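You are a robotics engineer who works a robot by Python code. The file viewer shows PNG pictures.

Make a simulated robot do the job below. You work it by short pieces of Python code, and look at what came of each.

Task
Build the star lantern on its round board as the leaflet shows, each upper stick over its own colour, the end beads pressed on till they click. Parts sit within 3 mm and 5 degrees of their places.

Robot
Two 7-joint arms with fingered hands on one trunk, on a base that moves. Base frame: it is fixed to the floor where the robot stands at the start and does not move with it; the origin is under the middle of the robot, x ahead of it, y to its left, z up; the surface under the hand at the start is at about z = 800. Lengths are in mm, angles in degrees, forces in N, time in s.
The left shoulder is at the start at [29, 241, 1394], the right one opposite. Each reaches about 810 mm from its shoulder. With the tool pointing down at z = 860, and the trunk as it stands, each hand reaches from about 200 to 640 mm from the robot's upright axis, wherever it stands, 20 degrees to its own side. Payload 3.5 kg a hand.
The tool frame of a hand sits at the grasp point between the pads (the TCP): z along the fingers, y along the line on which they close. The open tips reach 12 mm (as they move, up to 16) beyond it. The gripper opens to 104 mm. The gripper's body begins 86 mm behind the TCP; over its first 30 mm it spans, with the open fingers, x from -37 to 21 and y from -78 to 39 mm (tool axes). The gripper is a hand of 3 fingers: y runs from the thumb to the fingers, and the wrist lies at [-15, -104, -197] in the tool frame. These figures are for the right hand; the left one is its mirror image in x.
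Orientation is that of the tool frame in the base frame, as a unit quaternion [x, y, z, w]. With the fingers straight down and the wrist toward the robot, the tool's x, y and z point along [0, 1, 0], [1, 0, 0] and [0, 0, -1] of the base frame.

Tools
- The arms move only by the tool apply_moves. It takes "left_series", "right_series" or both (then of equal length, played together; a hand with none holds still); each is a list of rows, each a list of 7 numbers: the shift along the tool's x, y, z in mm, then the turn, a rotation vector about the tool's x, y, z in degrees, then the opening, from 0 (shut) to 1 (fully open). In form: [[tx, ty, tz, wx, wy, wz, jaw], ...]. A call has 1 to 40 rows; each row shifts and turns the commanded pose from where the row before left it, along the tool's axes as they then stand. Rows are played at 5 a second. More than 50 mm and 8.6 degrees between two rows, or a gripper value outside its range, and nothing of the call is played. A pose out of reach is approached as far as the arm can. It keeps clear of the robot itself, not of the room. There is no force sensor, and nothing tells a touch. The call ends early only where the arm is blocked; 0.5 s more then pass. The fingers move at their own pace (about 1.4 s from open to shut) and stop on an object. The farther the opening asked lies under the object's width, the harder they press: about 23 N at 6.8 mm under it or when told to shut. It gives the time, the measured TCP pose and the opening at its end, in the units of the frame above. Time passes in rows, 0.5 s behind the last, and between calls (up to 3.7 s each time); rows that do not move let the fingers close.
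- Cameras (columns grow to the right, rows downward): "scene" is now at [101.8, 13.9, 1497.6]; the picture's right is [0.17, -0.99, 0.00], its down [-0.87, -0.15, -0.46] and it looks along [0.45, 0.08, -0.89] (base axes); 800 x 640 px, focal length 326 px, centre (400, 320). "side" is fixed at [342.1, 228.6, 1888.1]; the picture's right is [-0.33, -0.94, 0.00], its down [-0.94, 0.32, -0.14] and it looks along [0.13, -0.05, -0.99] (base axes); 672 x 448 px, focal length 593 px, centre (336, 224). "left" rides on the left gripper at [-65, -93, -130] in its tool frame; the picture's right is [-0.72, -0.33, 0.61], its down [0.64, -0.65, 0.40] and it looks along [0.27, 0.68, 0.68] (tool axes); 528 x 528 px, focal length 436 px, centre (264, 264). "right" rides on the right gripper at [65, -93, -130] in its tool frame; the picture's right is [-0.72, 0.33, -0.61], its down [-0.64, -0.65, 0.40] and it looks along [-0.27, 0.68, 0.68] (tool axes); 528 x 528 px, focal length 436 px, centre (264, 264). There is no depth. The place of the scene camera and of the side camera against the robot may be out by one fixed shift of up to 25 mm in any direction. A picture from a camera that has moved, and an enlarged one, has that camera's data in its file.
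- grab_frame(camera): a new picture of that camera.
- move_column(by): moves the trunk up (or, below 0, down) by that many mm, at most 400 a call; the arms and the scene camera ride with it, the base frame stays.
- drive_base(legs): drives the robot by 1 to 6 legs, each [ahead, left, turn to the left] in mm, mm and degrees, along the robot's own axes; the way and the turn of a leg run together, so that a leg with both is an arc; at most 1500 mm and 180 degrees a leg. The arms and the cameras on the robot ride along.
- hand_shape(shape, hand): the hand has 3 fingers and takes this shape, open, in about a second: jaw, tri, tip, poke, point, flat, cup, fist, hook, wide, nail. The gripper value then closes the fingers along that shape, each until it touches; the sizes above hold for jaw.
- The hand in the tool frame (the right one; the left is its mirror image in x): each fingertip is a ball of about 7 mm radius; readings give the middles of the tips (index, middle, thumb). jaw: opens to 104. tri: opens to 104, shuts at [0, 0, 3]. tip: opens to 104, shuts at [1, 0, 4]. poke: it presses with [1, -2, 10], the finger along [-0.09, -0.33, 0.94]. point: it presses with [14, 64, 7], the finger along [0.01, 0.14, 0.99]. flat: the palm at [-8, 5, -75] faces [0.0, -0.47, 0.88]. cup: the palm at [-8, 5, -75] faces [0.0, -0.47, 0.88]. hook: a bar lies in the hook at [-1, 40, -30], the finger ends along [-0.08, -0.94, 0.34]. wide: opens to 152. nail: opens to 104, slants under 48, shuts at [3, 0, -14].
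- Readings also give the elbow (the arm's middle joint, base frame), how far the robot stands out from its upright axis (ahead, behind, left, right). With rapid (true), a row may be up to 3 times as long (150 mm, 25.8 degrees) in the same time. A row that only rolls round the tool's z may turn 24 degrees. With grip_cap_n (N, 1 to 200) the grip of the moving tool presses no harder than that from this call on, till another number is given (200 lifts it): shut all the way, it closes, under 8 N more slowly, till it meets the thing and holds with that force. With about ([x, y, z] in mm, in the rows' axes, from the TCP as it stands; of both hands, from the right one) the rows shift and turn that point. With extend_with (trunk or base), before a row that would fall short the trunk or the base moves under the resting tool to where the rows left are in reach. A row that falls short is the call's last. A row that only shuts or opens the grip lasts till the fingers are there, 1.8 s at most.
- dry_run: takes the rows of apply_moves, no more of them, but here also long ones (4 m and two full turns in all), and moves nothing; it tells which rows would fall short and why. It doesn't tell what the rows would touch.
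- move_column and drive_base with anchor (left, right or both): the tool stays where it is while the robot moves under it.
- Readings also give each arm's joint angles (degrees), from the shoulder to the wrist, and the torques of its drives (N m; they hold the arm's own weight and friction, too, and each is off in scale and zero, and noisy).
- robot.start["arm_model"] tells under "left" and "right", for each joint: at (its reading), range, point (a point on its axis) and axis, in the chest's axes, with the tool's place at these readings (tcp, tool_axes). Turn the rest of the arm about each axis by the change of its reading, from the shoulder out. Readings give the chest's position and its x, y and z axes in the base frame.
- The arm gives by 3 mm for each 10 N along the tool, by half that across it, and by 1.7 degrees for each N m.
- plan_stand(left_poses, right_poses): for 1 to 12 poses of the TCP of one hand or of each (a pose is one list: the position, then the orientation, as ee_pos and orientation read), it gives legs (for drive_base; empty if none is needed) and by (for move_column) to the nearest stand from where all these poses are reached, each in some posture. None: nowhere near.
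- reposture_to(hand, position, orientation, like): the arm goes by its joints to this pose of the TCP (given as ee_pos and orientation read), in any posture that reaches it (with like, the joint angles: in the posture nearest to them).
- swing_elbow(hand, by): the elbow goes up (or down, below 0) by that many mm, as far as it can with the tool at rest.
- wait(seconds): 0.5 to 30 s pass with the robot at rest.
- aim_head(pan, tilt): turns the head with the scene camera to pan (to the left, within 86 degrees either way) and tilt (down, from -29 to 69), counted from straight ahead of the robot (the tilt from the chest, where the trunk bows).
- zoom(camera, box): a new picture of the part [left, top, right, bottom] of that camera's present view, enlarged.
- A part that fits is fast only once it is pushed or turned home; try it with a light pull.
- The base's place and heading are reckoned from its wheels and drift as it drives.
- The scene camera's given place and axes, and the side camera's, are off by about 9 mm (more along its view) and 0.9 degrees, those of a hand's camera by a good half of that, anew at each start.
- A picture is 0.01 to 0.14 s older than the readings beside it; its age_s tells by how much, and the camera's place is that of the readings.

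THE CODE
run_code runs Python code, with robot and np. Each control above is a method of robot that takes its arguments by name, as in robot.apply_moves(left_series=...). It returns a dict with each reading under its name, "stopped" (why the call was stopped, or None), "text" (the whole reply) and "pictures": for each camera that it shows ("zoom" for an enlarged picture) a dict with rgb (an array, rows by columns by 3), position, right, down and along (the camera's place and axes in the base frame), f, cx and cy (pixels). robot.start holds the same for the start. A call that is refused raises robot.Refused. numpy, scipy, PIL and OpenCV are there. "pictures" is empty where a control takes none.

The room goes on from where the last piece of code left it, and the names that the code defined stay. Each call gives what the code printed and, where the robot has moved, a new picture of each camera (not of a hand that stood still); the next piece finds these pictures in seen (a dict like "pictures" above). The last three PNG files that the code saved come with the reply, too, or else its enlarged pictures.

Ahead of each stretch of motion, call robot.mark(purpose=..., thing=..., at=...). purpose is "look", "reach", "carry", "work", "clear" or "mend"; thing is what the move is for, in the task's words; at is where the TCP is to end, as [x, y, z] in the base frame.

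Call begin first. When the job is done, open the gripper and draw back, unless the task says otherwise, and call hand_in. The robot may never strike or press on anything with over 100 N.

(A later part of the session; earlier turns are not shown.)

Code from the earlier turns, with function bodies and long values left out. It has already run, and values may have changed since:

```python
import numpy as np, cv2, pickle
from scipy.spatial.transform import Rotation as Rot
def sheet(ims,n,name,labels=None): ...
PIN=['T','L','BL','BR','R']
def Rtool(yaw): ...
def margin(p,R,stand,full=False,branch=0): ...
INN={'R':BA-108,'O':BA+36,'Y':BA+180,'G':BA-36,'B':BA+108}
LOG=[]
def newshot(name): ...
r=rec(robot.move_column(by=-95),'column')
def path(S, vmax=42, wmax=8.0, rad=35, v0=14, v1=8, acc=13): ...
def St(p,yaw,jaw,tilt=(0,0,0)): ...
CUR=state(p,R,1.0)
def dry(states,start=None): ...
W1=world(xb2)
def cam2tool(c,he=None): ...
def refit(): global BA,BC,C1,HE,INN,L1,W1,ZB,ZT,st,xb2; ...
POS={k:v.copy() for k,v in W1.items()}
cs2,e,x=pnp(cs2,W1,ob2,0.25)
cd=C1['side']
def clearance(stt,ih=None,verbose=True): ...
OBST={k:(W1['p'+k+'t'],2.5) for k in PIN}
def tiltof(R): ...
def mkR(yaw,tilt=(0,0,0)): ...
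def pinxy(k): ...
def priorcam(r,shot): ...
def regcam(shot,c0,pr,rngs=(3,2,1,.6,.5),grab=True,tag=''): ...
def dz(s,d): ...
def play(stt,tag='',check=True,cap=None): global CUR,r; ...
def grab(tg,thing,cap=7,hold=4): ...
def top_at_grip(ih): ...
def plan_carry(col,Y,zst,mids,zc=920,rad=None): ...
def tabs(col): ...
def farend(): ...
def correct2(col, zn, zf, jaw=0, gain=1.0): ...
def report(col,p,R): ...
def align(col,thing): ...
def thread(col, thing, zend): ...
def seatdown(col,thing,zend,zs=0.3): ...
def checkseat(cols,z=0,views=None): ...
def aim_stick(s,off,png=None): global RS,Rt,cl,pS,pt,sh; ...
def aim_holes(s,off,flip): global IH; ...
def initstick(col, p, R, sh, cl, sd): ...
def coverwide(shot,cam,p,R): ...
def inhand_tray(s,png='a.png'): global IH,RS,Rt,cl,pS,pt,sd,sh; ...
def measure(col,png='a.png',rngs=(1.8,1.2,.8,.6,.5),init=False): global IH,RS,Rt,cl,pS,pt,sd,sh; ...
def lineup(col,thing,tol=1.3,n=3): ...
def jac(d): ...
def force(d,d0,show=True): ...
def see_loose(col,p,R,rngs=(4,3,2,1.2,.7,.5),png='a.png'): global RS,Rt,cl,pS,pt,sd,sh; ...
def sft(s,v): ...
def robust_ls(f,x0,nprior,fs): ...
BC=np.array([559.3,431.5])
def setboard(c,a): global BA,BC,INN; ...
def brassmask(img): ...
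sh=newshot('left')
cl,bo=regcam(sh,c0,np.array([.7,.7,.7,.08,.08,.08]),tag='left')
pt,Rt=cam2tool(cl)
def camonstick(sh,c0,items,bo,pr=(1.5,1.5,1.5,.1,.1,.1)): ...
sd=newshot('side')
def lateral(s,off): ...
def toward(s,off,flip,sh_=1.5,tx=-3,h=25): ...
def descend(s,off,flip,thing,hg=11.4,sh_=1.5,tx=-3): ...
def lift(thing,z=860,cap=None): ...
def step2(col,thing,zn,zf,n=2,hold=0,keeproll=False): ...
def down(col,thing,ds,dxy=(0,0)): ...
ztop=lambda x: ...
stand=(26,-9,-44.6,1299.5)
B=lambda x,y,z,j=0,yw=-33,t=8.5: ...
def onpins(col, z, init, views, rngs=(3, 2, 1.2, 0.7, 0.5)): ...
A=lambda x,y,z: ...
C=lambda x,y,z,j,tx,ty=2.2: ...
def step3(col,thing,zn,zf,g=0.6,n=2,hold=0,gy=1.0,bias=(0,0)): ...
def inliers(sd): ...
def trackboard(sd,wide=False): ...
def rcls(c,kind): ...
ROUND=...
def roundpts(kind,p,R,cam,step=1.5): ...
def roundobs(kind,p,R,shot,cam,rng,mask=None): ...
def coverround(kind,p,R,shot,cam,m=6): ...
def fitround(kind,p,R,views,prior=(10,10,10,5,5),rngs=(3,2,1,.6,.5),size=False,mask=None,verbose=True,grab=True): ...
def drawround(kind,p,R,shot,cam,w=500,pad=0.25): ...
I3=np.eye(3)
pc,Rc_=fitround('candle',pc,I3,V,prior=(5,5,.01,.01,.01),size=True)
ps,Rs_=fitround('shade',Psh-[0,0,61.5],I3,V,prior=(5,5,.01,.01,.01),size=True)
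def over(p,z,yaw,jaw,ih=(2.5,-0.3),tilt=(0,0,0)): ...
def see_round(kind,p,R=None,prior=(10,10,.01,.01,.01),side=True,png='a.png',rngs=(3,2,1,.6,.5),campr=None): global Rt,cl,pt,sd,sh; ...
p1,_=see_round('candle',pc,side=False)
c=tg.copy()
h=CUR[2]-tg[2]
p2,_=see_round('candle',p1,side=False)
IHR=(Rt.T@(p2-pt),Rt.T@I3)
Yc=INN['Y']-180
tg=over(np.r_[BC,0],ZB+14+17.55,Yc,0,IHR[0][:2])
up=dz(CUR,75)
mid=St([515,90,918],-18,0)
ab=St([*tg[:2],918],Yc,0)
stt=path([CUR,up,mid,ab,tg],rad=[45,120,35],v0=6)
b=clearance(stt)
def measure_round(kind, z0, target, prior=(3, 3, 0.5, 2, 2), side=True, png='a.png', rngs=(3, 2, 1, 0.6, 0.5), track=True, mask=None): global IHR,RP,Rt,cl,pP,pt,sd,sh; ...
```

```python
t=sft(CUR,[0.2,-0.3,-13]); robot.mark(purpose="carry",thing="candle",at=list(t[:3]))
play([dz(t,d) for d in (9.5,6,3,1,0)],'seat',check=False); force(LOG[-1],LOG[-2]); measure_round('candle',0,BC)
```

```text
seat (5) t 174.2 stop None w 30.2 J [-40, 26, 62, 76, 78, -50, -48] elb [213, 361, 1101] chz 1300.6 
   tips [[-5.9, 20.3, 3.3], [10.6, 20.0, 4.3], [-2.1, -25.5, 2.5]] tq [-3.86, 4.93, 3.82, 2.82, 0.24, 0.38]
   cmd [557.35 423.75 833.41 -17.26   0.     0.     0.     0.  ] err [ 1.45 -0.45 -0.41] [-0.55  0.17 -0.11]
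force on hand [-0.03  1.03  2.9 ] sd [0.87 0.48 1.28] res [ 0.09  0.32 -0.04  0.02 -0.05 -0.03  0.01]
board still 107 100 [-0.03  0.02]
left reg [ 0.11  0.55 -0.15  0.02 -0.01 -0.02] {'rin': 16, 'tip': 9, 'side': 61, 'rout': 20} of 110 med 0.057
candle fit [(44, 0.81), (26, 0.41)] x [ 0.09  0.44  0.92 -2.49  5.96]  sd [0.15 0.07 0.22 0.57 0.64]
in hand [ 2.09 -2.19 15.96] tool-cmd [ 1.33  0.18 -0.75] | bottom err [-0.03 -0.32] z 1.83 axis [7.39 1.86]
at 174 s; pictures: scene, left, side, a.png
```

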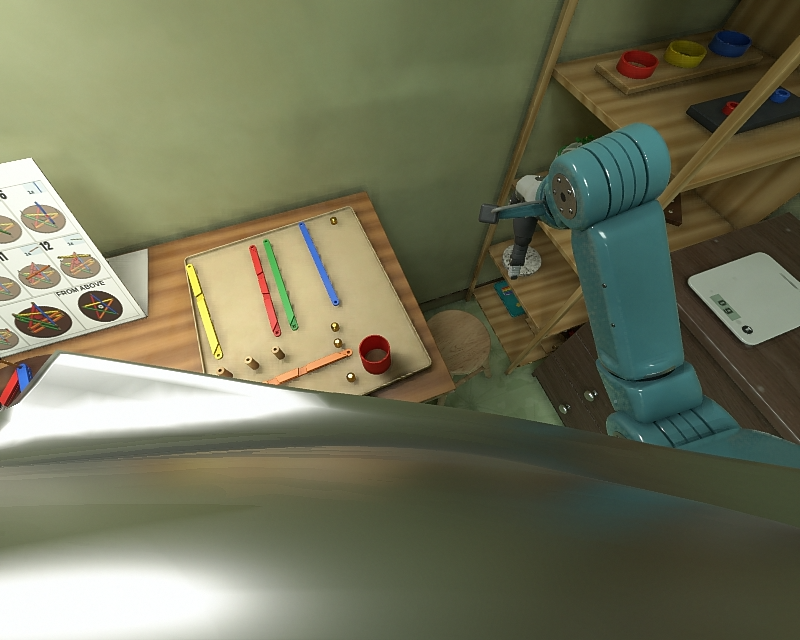

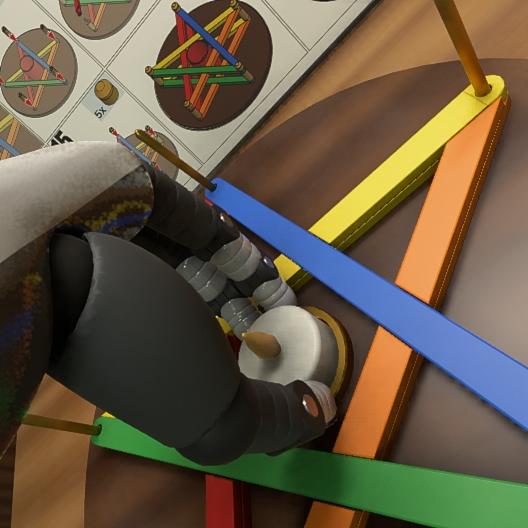

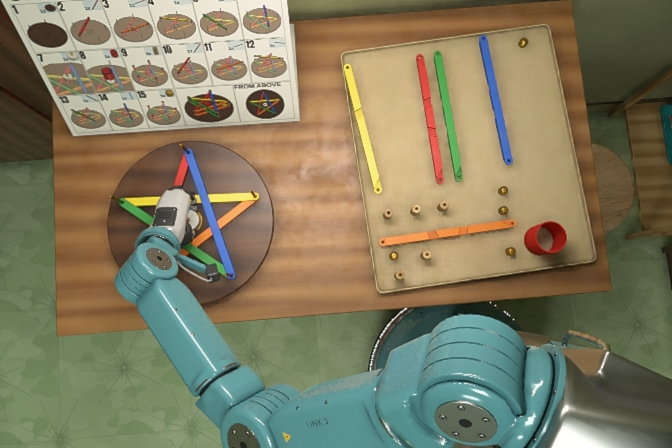

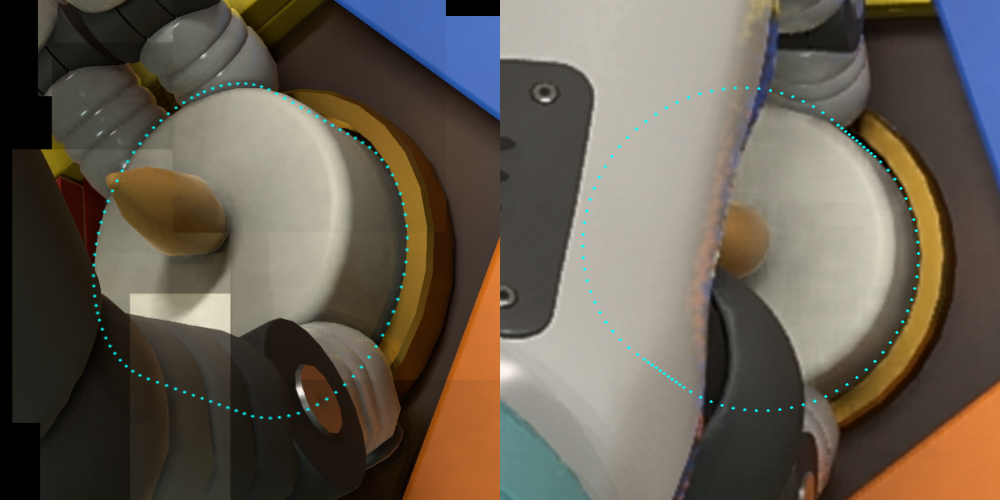

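```python
print([(yw,round(float(margin(ps+[0,0,50],Rtool(yw),stand)),1)) for yw in (-90,-60,-40,-17,10)])
a=dz(CUR,1.5); a[7]=0.37; b=dz(a,16); b[7]=0.39
robot.mark(purpose="clear",thing="candle",at=list(b[:3])); play([a,dz(a,5),b],'let go',check=False)
tg=over(ps,ZT+62+18,-40,0.68,(2.5,-0.5)); up=St([*CUR[:2],918],CUR[3],0.45); mid=St([470,120,922],-30,0.62); ab=dz(tg,38)
stt=path([CUR,up,mid,ab,tg],rad=[35,120,30],v0=22); b=clearance(stt); print(len(stt),dry(list(stt)+[dz(tg,-30)]))
```

```text
[(-90, 21.6), (-60, 19.0), (-40, 10.3), (-17, 7.2), (10, 7.5)]
let go (3) t 175.3 stop None w 39.2 J [-42, 26, 63, 80, 77, -51, -45] elb [208, 367, 1109] chz 1300.5 
   tips [[-6.0, 26.1, 4.2], [11.5, 25.0, 4.5], [-0.8, -30.5, 3.3]] tq [-4.0, 5.45, 5.17, 2.64, 0.5, 0.49]
   cmd [557.35 423.75 850.91 -17.26   0.     0.     0.     0.39] err [-0.75 -1.15 -2.11] [-0.39  0.14 -0.11]
clear {'R': 39, 'shade': 5}
20 left hand would fall short: row 11, 12, 13, 14, 15, 16, 17 (row 11: joint 4 at its end (1 is at the shoulder); short by 21.0 mm and 1.0 degrees; another posture of the arm reaches the last pose; with extend_with the robot looks for a place from which the rows are in reach)
at 175 s; pictures: scene, left, side
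```

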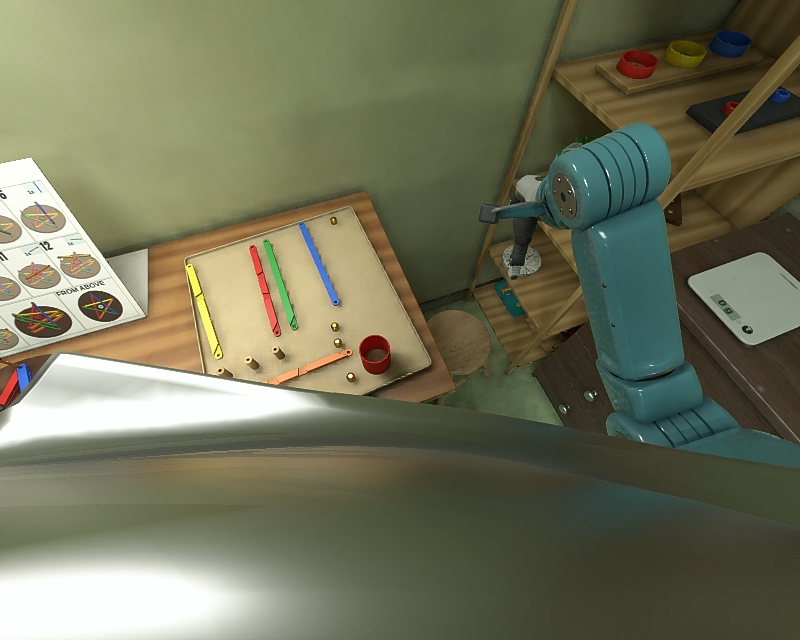

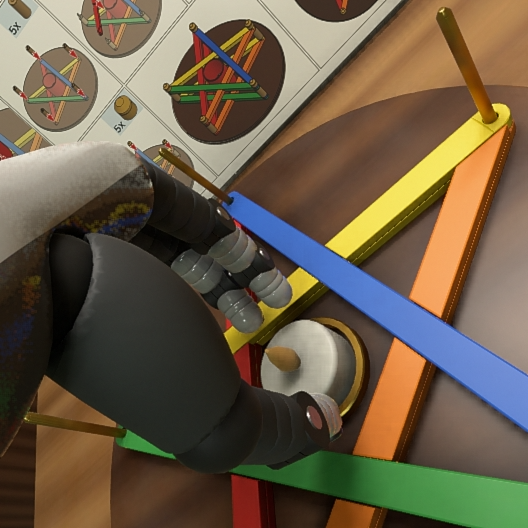

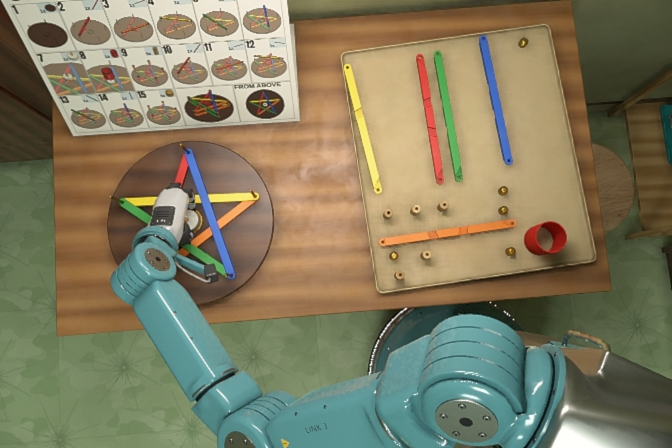

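```python
print(W1.keys() if isinstance(W1,dict) else W1)
yaws=np.arange(-150,181,30); print('   ',yaws)
for k in ['S1','S2','S3','S4','S5','D1','D2','D3','D4','D5']:
    z=ZT+(27 if k[0]=='S' else 13)
    print(k,POS[k].round(0),[int(margin(np.r_[POS[k][:2],z],Rtool(y),stand)) for y in yaws],[int(margin(np.r_[POS[k][:2],z+45],Rtool(y),stand)) for y in yaws])
for k in PIN: print(k,pinxy(k).round(0),[int(margin(np.r_[pinxy(k),ZB+38],Rtool(y),stand)) for y in yaws],[int(margin(np.r_[pinxy(k),ZB+105],Rtool(y),stand)) for y in yaws])
for yw in (-70,-40,-17,0):
  for m_ in ([520,60],[550,20]):
    tg=over(ps,ZT+62+18,yw,0.68,(2.5,-0.5)); mid=St([*m_,915],(yw-17)/2,0.62); m2=St([tg[0]+70,tg[1]+10,905],yw,0.68); ab=dz(tg,18)
    stt=path([CUR,up,mid,ab,tg],rad=[35,150,20],v0=22); print(yw,m_,len(stt),dry(list(stt)+[dz(tg,-30)])[:150])
```

```text
dict_keys(['Y1f', 'Y1n', 'R1f', 'R1n', 'B1f', 'B1n', 'R2f', 'R2n', 'G1f', 'G1n', 'G2f', 'G2n', 'B2f', 'B2n', 'Y2f', 'Y2n', 'O1f', 'O1n', 'O2f', 'O2n', 'S1', 'S2', 'S3', 'S4', 'S5', 'D1', 'D2', 'D3', 'D4', 'D5', 'pTb', 'pTt', 'pLb', 'pLt', 'pBLb', 'pBLt', 'pBRb', 'pBRt', 'pRb', 'pRt'])
    [-150 -120  -90  -60  -30    0   30   60   90  120  150  180]
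S1 [449.  89. 839.] [47, 40, 31, 23, 16, 14, 18, 9, 13, 22, 33, 46] [39, 32, 23, 14, 8, 5, 9, 4, 13, 24, 35, 42]
S2 [439.  40. 839.] [45, 38, 29, 20, 16, 16, 19, 7, 15, 25, 38, 48] [38, 30, 21, 12, 7, 7, 12, 6, 16, 28, 36, 42]
S3 [429.  -9. 839.] [46, 37, 28, 20, 17, 19, 15, 7, 16, 27, 37, 49] [39, 29, 20, 12, 8, 10, 9, 7, 17, 29, 35, 45]
S4 [357.  51. 839.] [30, 24, 17, 12, 9, 10, 11, 18, 25, 32, 34, 33] [22, 15, 8, 2, 0, 1, 5, 12, 19, 24, 27, 26]
S5 [340. 108. 839.] [26, 22, 17, 12, 9, 8, 8, 14, 19, 24, 27, 28] [18, 14, 8, 3, 0, -1, 0, 5, 10, 16, 19, 20]
D1 [375. 104. 819.] [35, 30, 24, 18, 13, 12, 14, 14, 25, 31, 35, 36] [26, 22, 15, 9, 4, 2, 5, 10, 17, 23, 27, 28]
D2 [ 419. -125.  819.] [60, 47, 37, 30, 30, 24, 12, 1, 7, 22, 36, 46] [52, 40, 29, 22, 22, 22, 9, 0, 11, 25, 35, 45]
D3 [ 385. -112.  819.] [51, 40, 31, 25, 26, 19, 7, 4, 15, 29, 39, 49] [43, 32, 22, 17, 17, 16, 3, 6, 18, 30, 37, 49]
D4 [312. -96. 819.] [38, 29, 22, 15, 1, 0, 6, 16, 27, 33, 42, 47] [30, 20, 13, 10, 1, 0, 8, 19, 26, 33, 40, 39]
D5 [ 669. -267.  819.] [-147, -100, -52, -16, 11, -23, -63, -112, -157, -186, -195, -181] [-131, -83, -33, 21, 30, 14, -44, -95, -140, -171, -179, -165]
T [677. 390.] [-104, -98, -71, -29, 33, 53, 51, 46, 44, 8, -53, -88] [-83, -76, -49, 11, 43, 47, 45, 42, 45, 32, -30, -66]
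L [630. 529.] [-140, -145, -128, -91, -43, 22, 43, 46, 34, -21, -71, -114] [-120, -125, -107, -69, -19, 39, 48, 48, 48, 20, -48, -92]
BL [483. 527.] [-42, -55, -47, -19, 32, 42, 37, 37, 39, 40, 31, -10] [-18, -32, -23, 22, 26, 37, 41, 38, 40, 39, 33, 21]
BR [439. 387.] [18, 16, 20, 26, 26, 20, 22, 22, 23, 28, 34, 26] [23, 19, 15, 22, 28, 20, 15, 12, 17, 27, 36, 30]
R [559. 302.] [22, 33, 32, 36, 38, 34, 31, 29, 24, 30, 35, 25] [21, 22, 26, 31, 36, 26, 21, 24, 26, 30, 36, 27]
-70 [520, 60] 20 every row is in reach

-70 [550, 20] 20 every row is in reach

-40 [520, 60] 20 every row is in reach

-40 [550, 20] 20 every row is in reach

-17 [520, 60] 20 every row is in reach

-17 [550, 20] 20 every row is in reach

0 [520, 60] 20 every row is in reach

0 [550, 20] 20 every row is in reach
at 175 s; pictures: scene, side
```

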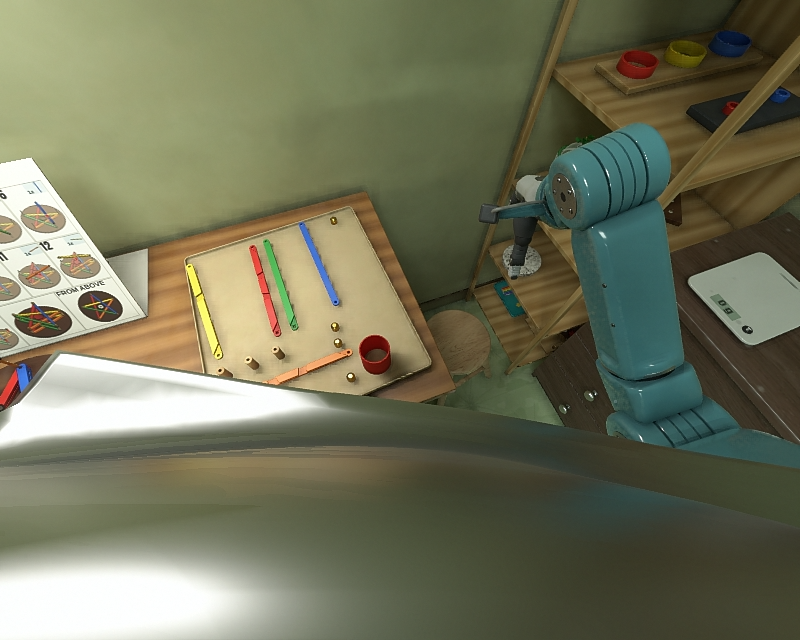

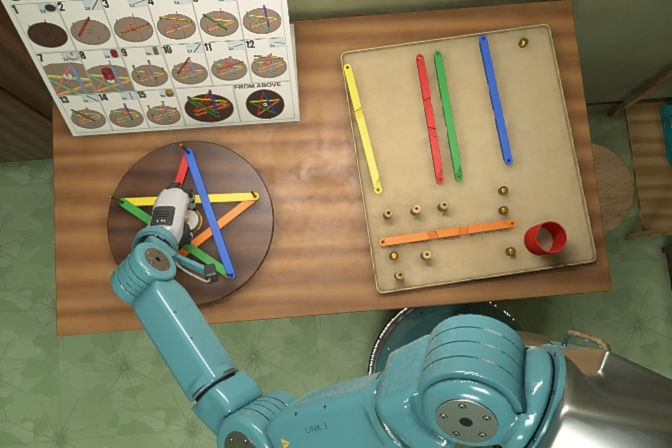

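```python
yw=-55; tg=over(ps,ZT+62+18,yw,0.68,(2.5,-0.5)); mid=St([520,60,915],(yw-17)/2,0.62); ab=dz(tg,18)
stt=path([CUR,up,mid,ab,tg],rad=[35,150,20],v0=22); b=clearance(stt)
robot.mark(purpose="reach",thing="red shade",at=list(tg[:3])); play(stt,'toShade')
p1,_=see_round('shade',ps,side=False); print(p1-ps,pt-CUR[:3])
```

```text
clear {'R': 25, 'shade': 5}
toShade (20) t 179.8 stop None w 70.6 J [-9, 14, -35, 131, -13, -79, 27] elb [230, 203, 1004] chz 1300.2 
   tips [[-5.5, 41.7, 3.5], [10.2, 41.7, 4.2], [-0.1, -43.1, 2.4]] tq [1.39, 0.03, 0.39, 4.84, -0.3, 0.98]
   cmd [ 310.89 -155.56  883.95  -55.      0.      0.      0.      0.68] err [ 0.81 -1.14  0.95] [ 0.07  0.14 -0.02]
shade fit [(181, 0.48)] x [ 0.91 -1.01 -0.   -0.   -0.  ]  sd [0.03 0.02 0.01 0.01 0.01]
[ 0.91 -1.01 -0.  ] [ 1.14 -0.94  1.06]
at 180 s; pictures: scene, left, side, a.png
```

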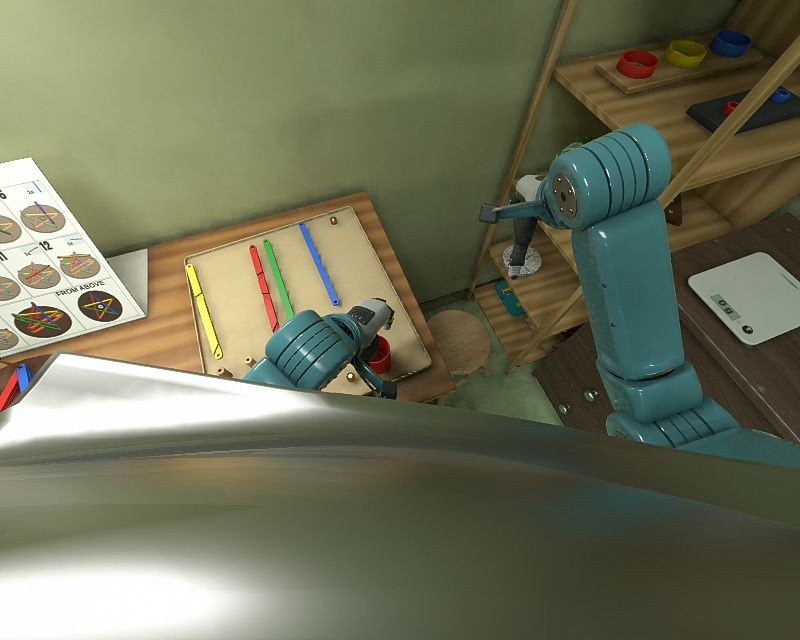

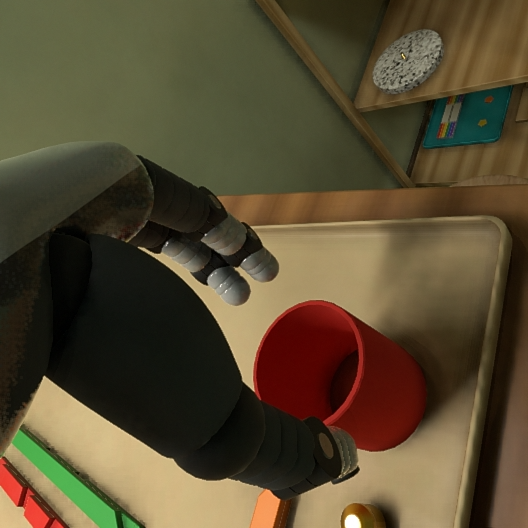

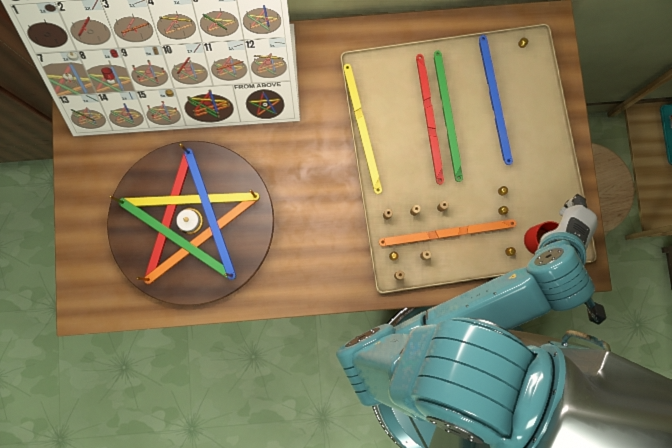

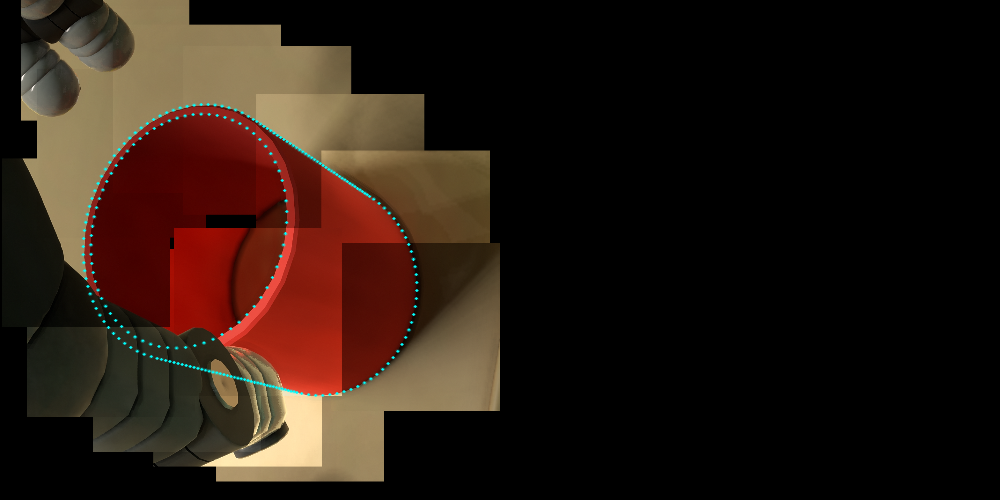

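```python
sd=newshot('side'); trackboard(sd)
topmask=lambda P,T,uv,cam:P[:,2]>9
pcan,_=fitround('candle',np.r_[BC,ZB],I3,[(sd,cd)],prior=(3,3,.01,.01,.01),mask=topmask); print('candle',pcan[:2]-BC)
imc=drawround('candle',pcan,I3,sd,cd,pad=0.6)
tg=over(p1,ZT+52,CUR[3],0.66,(2.5,-0.8)); tg[:3]-=0.8*(pt-CUR[:3]); c=tg.copy(); c[7]=0; h=CUR[2]-tg[2]
robot.mark(purpose="reach",thing="red shade",at=list(tg[:3]))
play([dz(tg,h*.65),dz(tg,h*.28),dz(tg,h*.07),tg,c,c,c,c],'grab',check=False,cap=6)
p2,_=see_round('shade',p1,side=False); IHR=(Rt.T@(p2-pt),Rt.T@I3); print(p2-p1,IHR[0],pt-CUR[:3]); sheet([imc],1,'b.png')
```

```text
board still 150 154 [0.01 0.  ]
candle fit [(47, 0.33)] x [ 0.55  1.19  0.   -0.    0.  ]  sd [0.06 0.05 0.01 0.01 0.01]
candle [0.55 1.19]
grab (8) t 182.6 stop None w 47.8 J [-11, 15, -35, 125, -14, -72, 28] elb [230, 212, 1005] chz 1300.2 
   tips [[-5.7, 28.3, 4.1], [10.5, 28.8, 3.6], [0.3, -33.7, 3.2]] tq [1.61, -0.24, 0.37, 4.98, -0.23, 0.87]
   cmd [ 311.05 -156.06  855.1   -55.      0.      0.      0.      0.  ] err [ 1.55 -1.94 -0.  ] [-0.07  0.22 -0.02]
shade fit [(124, 1.12)] x [-0.07 -1.34  0.    0.   -0.  ]  sd [0.05 0.04 0.01 0.01 0.01]
[-0.07 -1.34  0.  ] [ 0.99 -1.4  50.74] [ 2.26 -1.76 -0.46]
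at 183 s; pictures: scene, left, side, a.png, b.png
```

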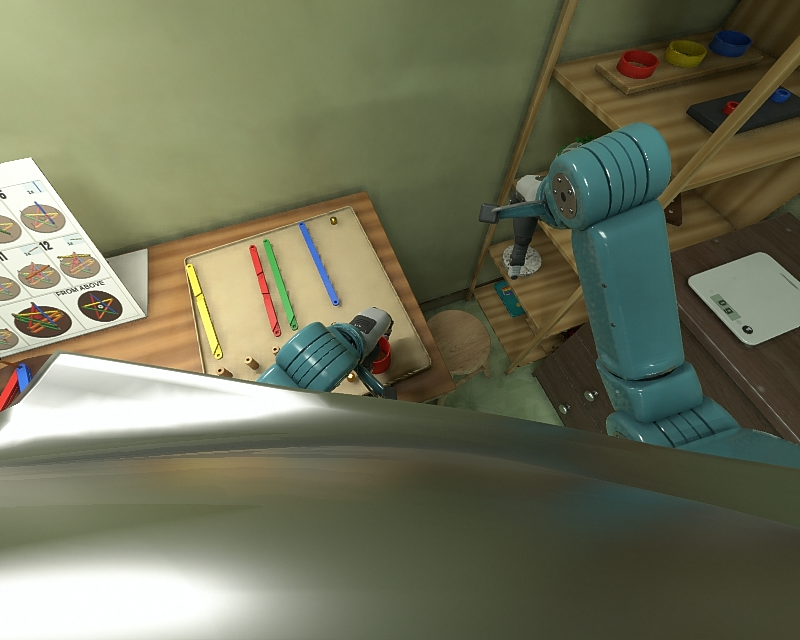

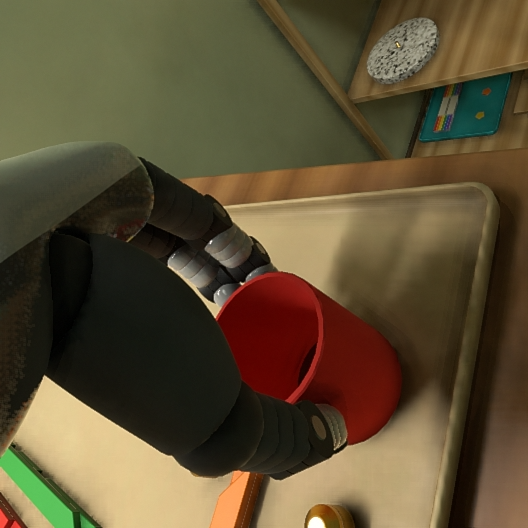

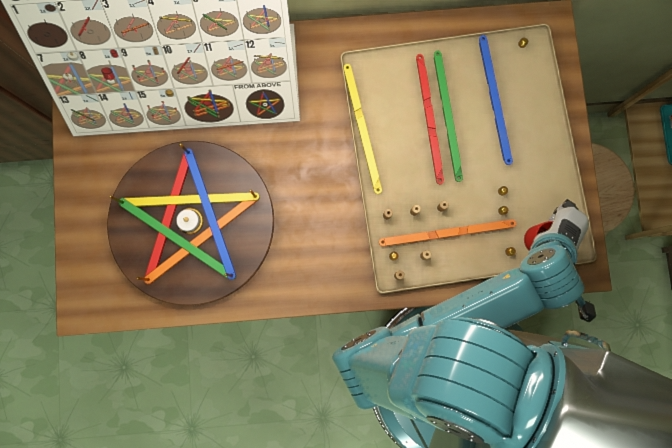

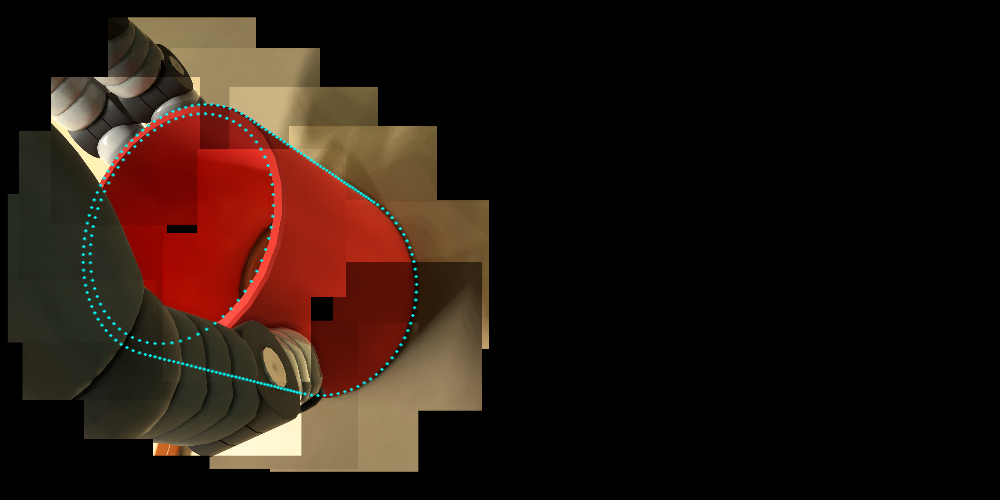

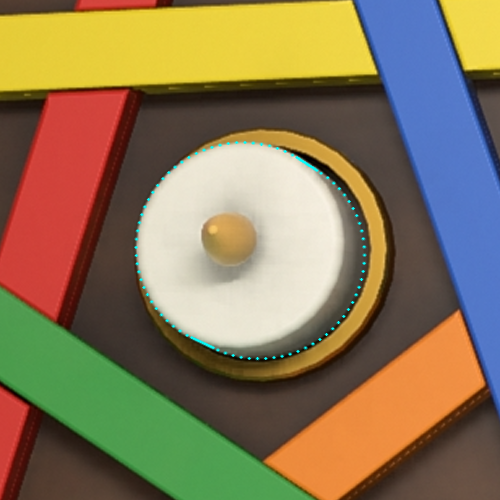

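```python
hz=IHR[0][2]; tg=over(np.r_[BC,0],ZB+21+hz,-25,0,IHR[0][:2]); up=dz(CUR,38); m1=St([500,10,915],-45,0); m2=St([545,230,950],-32,0); ab=St([*tg[:2],950],-25,0)
stt=path([CUR,up,m1,m2,ab,tg],rad=[25,100,80,25],v0=6); print(len(stt),dry(stt))
def part_clear(stt,ih,rad,h,skip=()):
    S=np.array([CUR]+list(stt)); S=np.concatenate([np.linspace(a,b,6)[1:] for a,b in zip(S[:-1],S[1:])]); B=np.array([s[:3]+mkR(s[3],s[4:7])@ih for s in S]); out={}
    for k,(C,rr) in OBST.items():
        if k in skip: continue
        out[k]=np.hypot(np.maximum(np.linalg.norm(B[:,:2]-C[:2],axis=1)-rr-rad,0),np.maximum(B[:,2]-C[2],0)).min()
    print('part clear',{k:round(v) for k,v in out.items() if v<30}); return out
OBST.pop('shade'); o=part_clear(stt,IHR[0],27.3,62); b=clearance(stt); assert min(o.values())>8
robot.mark(purpose="carry",thing="red shade",at=list(tg[:3])); play(stt,'carryShade')
RINGVIS=False; measure_round('shade',0,BC,prior=(3,3,1,3,3))
```

```text
22 every row is in reach

part clear {'R': 18, 'S2': 30, 'S3': 18, 'D3': 28, 'D4': 23}
clear {}
carryShade (22) t 187.3 stop None w 47.0 J [-44, 28, 68, 80, 82, -60, -52] elb [211, 376, 1120] chz 1299.8 
   tips [[-5.7, 28.3, 4.1], [11.4, 29.7, 3.6], [0.3, -33.7, 3.2]] tq [-4.34, 5.93, 5.25, 3.05, 0.4, 0.65]
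   cmd [558.24 425.42 886.59 -25.     0.     0.     0.     0.  ] err [-0.54  0.38 -0.79] [-0.18  0.29  0.32]
board still 76 45 [-0.77 -0.33]
left reg [-0.78  0.54 -1.3  -0.08 -0.02 -0.11] {'tip': 11, 'side': 47} of 66 med 0.05
shade fit [(132, 0.31), (113, 0.4)] x [-0.94 -0.03  1.13 -0.46  1.16]  sd [0.05 0.02 0.08 0.05 0.06]
in hand [-0.09 -2.38 49.59] tool-cmd [-0.83  1.42 -0.27] | bottom err [-1.96  0.98] z 21.87 axis [0.65 0.99]
at 187 s; pictures: scene, left, side, a.png
```

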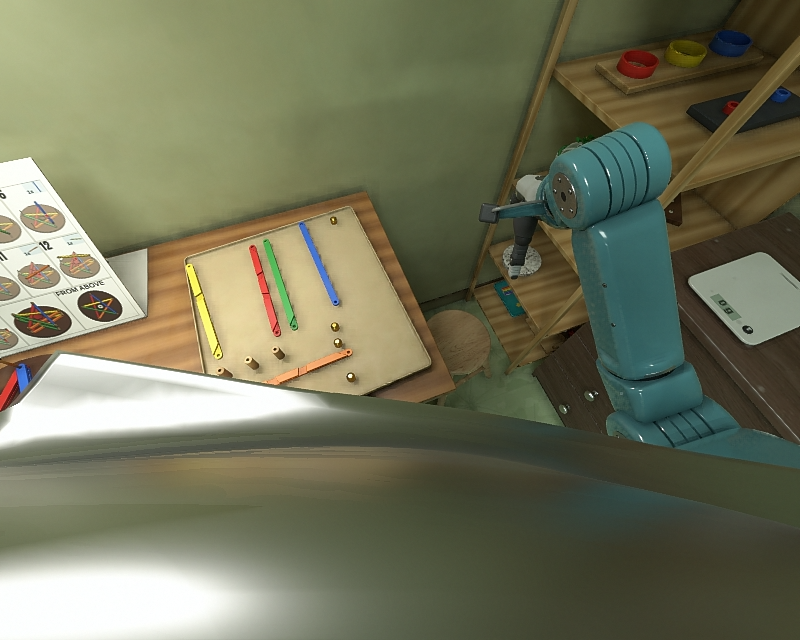

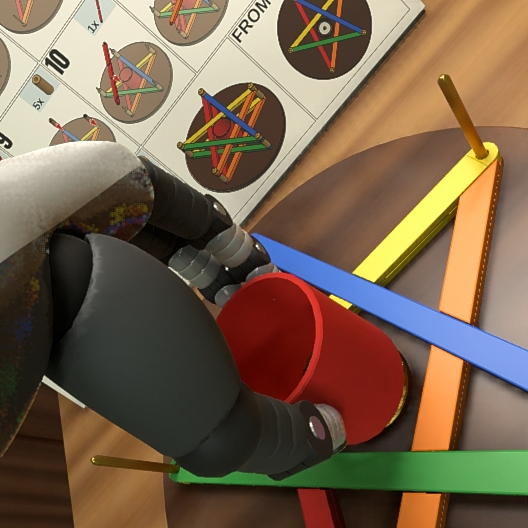

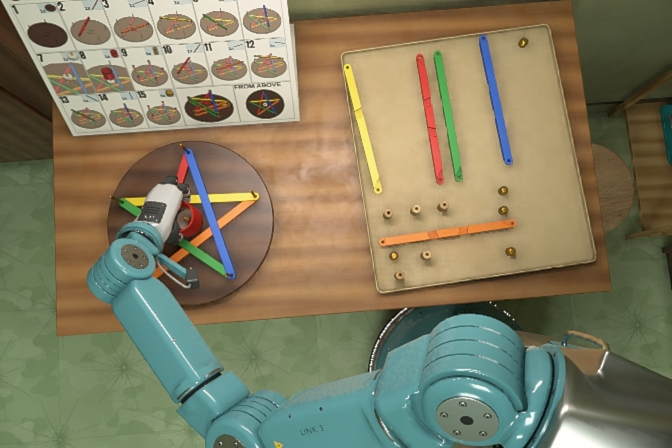

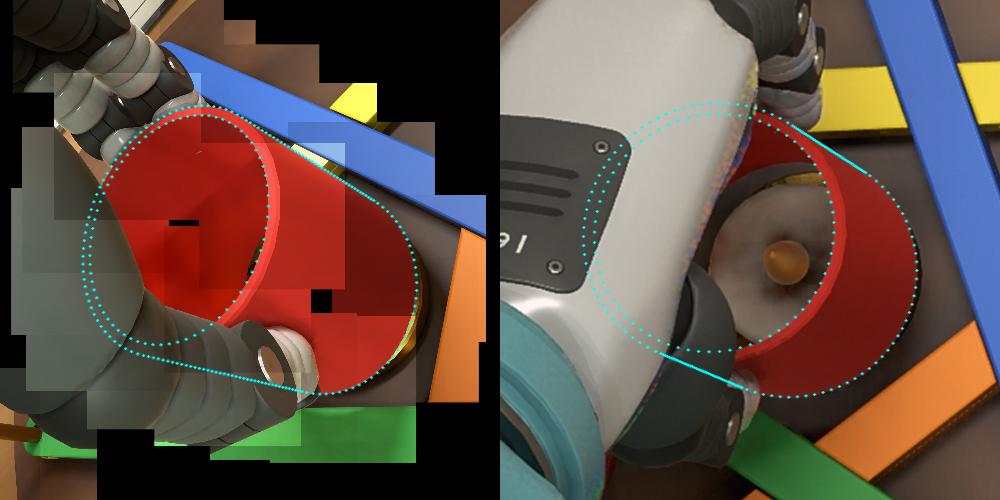

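```python
e=pP[:2]-BC; t=sft(CUR,[*(-0.85*e),-(pP[2]-ZB)+0.3]); robot.mark(purpose="carry",thing="red shade",at=list(t[:3]))
play([dz(t,d) for d in (17,11,6,2.5,0.7,0)],'seat',check=False); force(LOG[-1],LOG[-2]); measure_round('shade',0,BC,prior=(3,3,1,3,3),mask=lambda P,T,uv,c:P[:,2]>25)
```

```text
seat (6) t 188.6 stop None w 47.0 J [-42, 29, 66, 77, 82, -58, -54] elb [218, 372, 1113] chz 1299.9 
   tips [[-5.7, 28.3, 4.1], [11.4, 29.7, 3.6], [0.3, -33.7, 3.2]] tq [-4.39, 5.23, 4.57, 2.77, 0.34, 0.28]
   cmd [559.9  424.58 865.02 -25.     0.     0.     0.     0.  ] err [-0.8  -0.68 -0.12] [-0.1  -0.06  0.32]
force on hand [1.15 0.78 1.1 ] sd [0.8  0.51 1.21] res [ 0.11  0.11  0.02 -0.01 -0.02 -0.01  0.01]
board still 76 50 [-0.79 -0.32]
left reg [-1.39 -0.16 -1.05 -0.02 -0.05 -0.02] {'tip': 14, 'side': 46} of 67 med 0.052
shade fit [(67, 0.47), (55, 0.47)] x [ 0.78  0.34  1.32 -0.07 -2.89]  sd [0.1  0.05 0.11 0.12 0.13]
in hand [ 1.8  -0.89 48.27] tool-cmd [-0.42 -0.07  0.61] | bottom err [ 2.05 -0.52] z 2.5 axis [-1.64 -0.08]
at 189 s; pictures: scene, left, side, a.png
```

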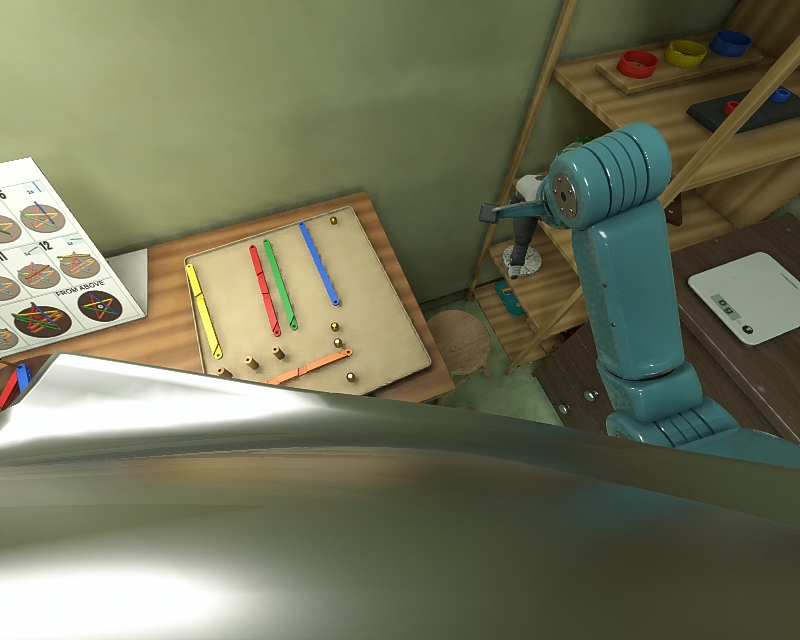

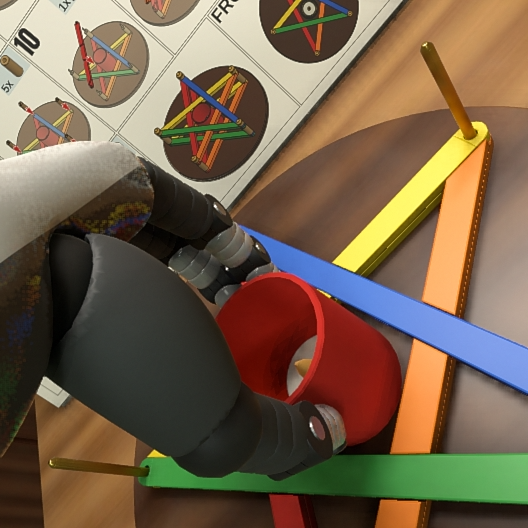

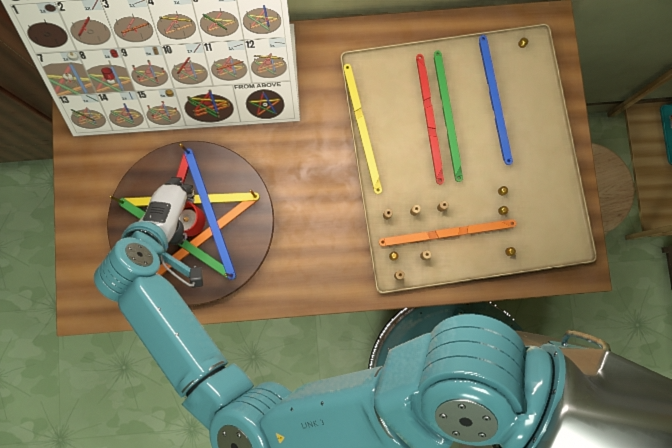

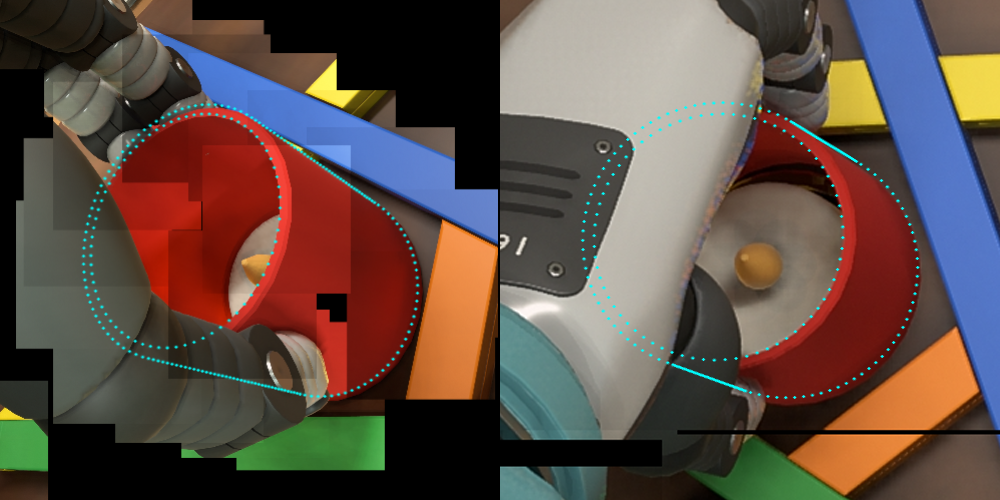

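```python
IHR=(np.array([-0.09,-2.38,49.59]),Rt.T@Rot.from_rotvec([-0.99,0.65,0],degrees=True).as_matrix())
measure_round('shade',0,BC,prior=(3,3,1,3,3),rngs=(2,1,.6,.5))
```

```text
board still 76 51 [-0.81 -0.32]
left reg [-1.38 -0.19 -1.06 -0.02 -0.06 -0.03] {'tip': 14, 'side': 48} of 67 med 0.047
shade fit [(128, 0.37), (115, 0.56)] x [ 0.43  0.56  0.16  1.01 -0.72]  sd [0.05 0.02 0.08 0.05 0.06]
in hand [ 1.27 -2.11 49.43] tool-cmd [-0.43 -0.09  0.64] | bottom err [ 0.72 -0.52] z 1.36 axis [-0.07 -0.02]
at 189 s; pictures: a.png
```

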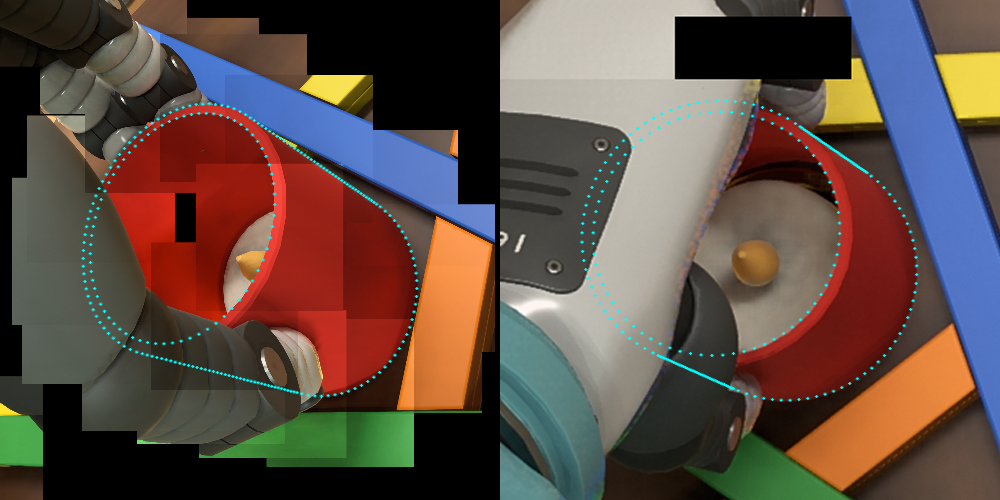

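```python
a=dz(CUR,-0.7); b=a.copy(); b[7]=0.64; c=dz(b,30)
robot.mark(purpose="clear",thing="red shade",at=list(c[:3])); play([a,b,dz(b,5),dz(b,16),c],'let go',check=False)
OBST['shade']=(np.r_[BC,ZB+62],27.5)
sd=newshot('side'); sc_=newshot('scene'); ims=[]; SP={}
for k in ('S1','S2','S3','S4','S5'):
    p_=np.r_[POS[k][:2],ZT]; V=[(sd,cd)]+([(sc_,cs2)] if k in('S1','S2','S3') else [])
    SP[k],Rk=fitround('spacer',p_,I3,V,prior=(3,3,.01,.01,.01),size=True); print(k,SP[k]-p_,np.diag(Rk)*[7.25,7.25,35]); ims.append(drawround('spacer',SP[k],Rk,sd,cd,300))
sheet(ims,5,'a.png')
```

```text
let go (5) t 190.9 stop None w 66.0 J [-44, 29, 69, 81, 82, -61, -50] elb [216, 380, 1123] chz 1299.8 
   tips [[-5.9, 40.3, 3.5], [10.7, 40.4, 3.6], [1.3, -41.6, 3.0]] tq [-4.22, 5.49, 5.33, 2.66, 0.58, 0.42]
   cmd [559.9  424.58 894.32 -25.     0.     0.     0.     0.64] err [ 1.5  -1.18  1.68] [-0.1  -0.06  0.16]
spacer fit [(150, 0.69), (125, 0.79)] x [ 0.12  0.26 -0.   -0.   -0.  ] [-0.01  0.  ] sd [0.04 0.03 0.01 0.01 0.01]
S1 [ 0.12  0.26 -0.  ] [ 7.2   7.2  35.02]
spacer fit [(149, 0.64), (143, 0.46)] x [ 0.17  0.12  0.   -0.    0.  ] [ 0.02 -0.03] sd [0.03 0.02 0.01 0.01 0.01]
S2 [0.17 0.12 0.  ] [ 7.38  7.38 33.9 ]
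spacer fit [(148, 0.63), (139, 0.48)] x [ 0.13  0.13  0.   -0.    0.  ] [ 0.01 -0.03] sd [0.03 0.03 0.01 0.01 0.01]
S3 [0.13 0.13 0.  ] [ 7.35  7.35 33.97]
spacer fit [(150, 0.41)] x [ 0.11  0.03 -0.   -0.    0.  ] [ 0.02 -0.07] sd [0.03 0.09 0.01 0.01 0.01]
S4 [ 0.11  0.03 -0.  ] [ 7.43  7.43 32.47]
spacer fit [(150, 0.37)] x [ 0.16  0.03  0.   -0.    0.  ] [ 0.03 -0.02] sd [0.03 0.1  0.01 0.01 0.01]
S5 [0.16 0.03 0.  ] [ 7.47  7.47 34.24]
at 191 s; pictures: scene, left, side, a.png
```

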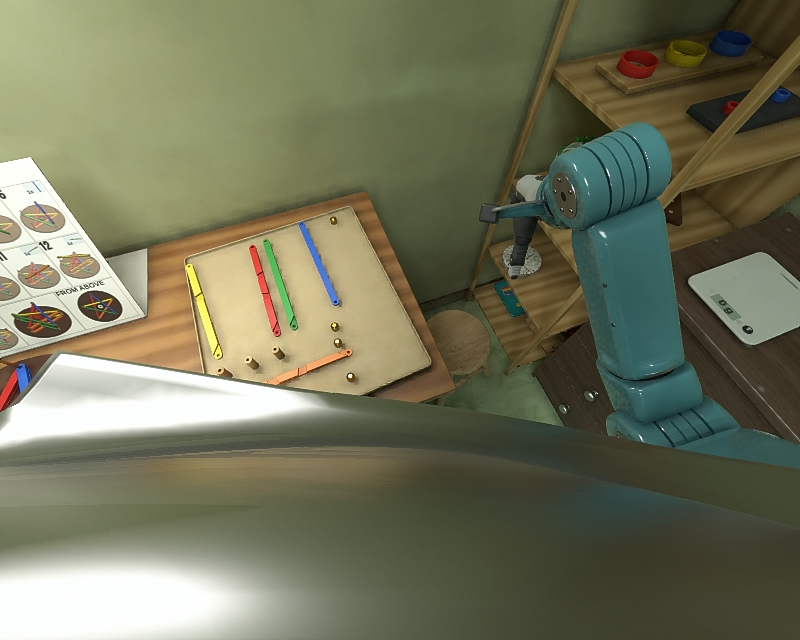

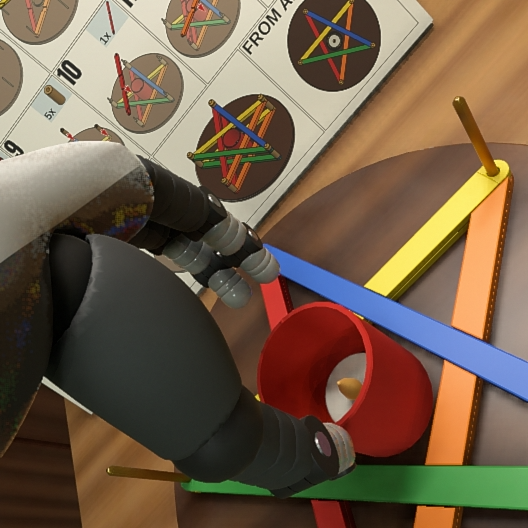

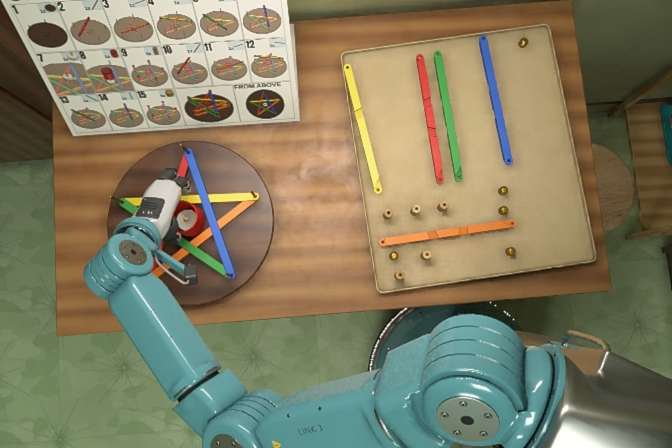

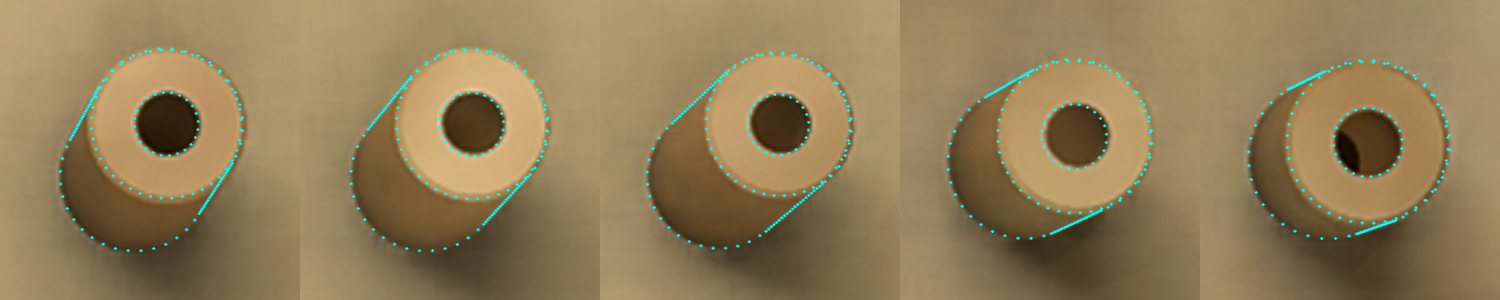

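```python
ROUND['spacer']=dict(prof=[(7.45,0),(7.45,34.7),(7.15,35)],circ=[(3.03,35)])
SP={k:np.r_[POS[k][:2]+0.12,ZT] for k in SP}
SIH=(2.5,1.2); SH=31.0; SJ=0.27
def reach_small(k,P,yaw,zg,jaw,mids,ih=SIH,hov=34,first=None,thing='spacer',go_=True,rad=None):
    tg=over(P,zg,yaw,jaw,ih); ab=dz(tg,hov)
    S=[CUR]+([first] if first is not None else [])+[St([x,y,z],yw,jaw) for x,y,z,yw in mids]+[ab,tg]
    stt=path(S,rad=rad or ([20] if first is not None else [])+[100]*len(mids)+[14],v0=16,v1=5,acc=12)
    ob_=OBST.pop(k); b=clearance(stt); OBST[k]=ob_; tx=dry(stt); print(len(stt),tx.strip())
    if go_:
        assert 'every row' in tx and min(b.values())>4
        robot.mark(purpose="reach",thing=thing,at=list(tg[:3])); play(stt,'to'+k)
    return stt
stt=reach_small('S1',SP['S1'],-5,ZT+SH+0.8,SJ,[(520,230,915,-12)],first=St([*(CUR[:2]+[0,-10]),915],CUR[3],0.55))
p1,_=see_round('spacer',SP['S1'],side=False); print(p1-SP['S1'],Rt.T@(p1-pt),pt-CUR[:3])
```

```text
clear {'R': 27, 'S2': 30, 'shade': 8}
13 every row is in reach
toS1 (13) t 194.1 stop None w 28.4 J [-38, 13, 8, 131, -12, -63, 49] elb [149, 308, 1061] chz 1299.8 
   tips [[-5.7, 21.5, 4.0], [11.0, 21.1, 3.8], [-0.4, -22.0, 2.9]] tq [-2.08, 2.23, 1.94, 4.52, -0.29, 0.8]
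   cmd [447.29  86.74 835.75  -5.     0.     0.     0.     0.27] err [ 0.71 -1.04 -0.85] [-0.08  0.08  0.11]
spacer fit [(92, 0.35)] x [ 0.3   0.12  0.   -0.    0.  ]  sd [0.05 0.04 0.01 0.01 0.01]
[0.3  0.12 0.  ] [ 3.73  0.8  30.75] [ 0.59 -1.18 -1.06]
at 194 s; pictures: scene, left, side, a.png
```

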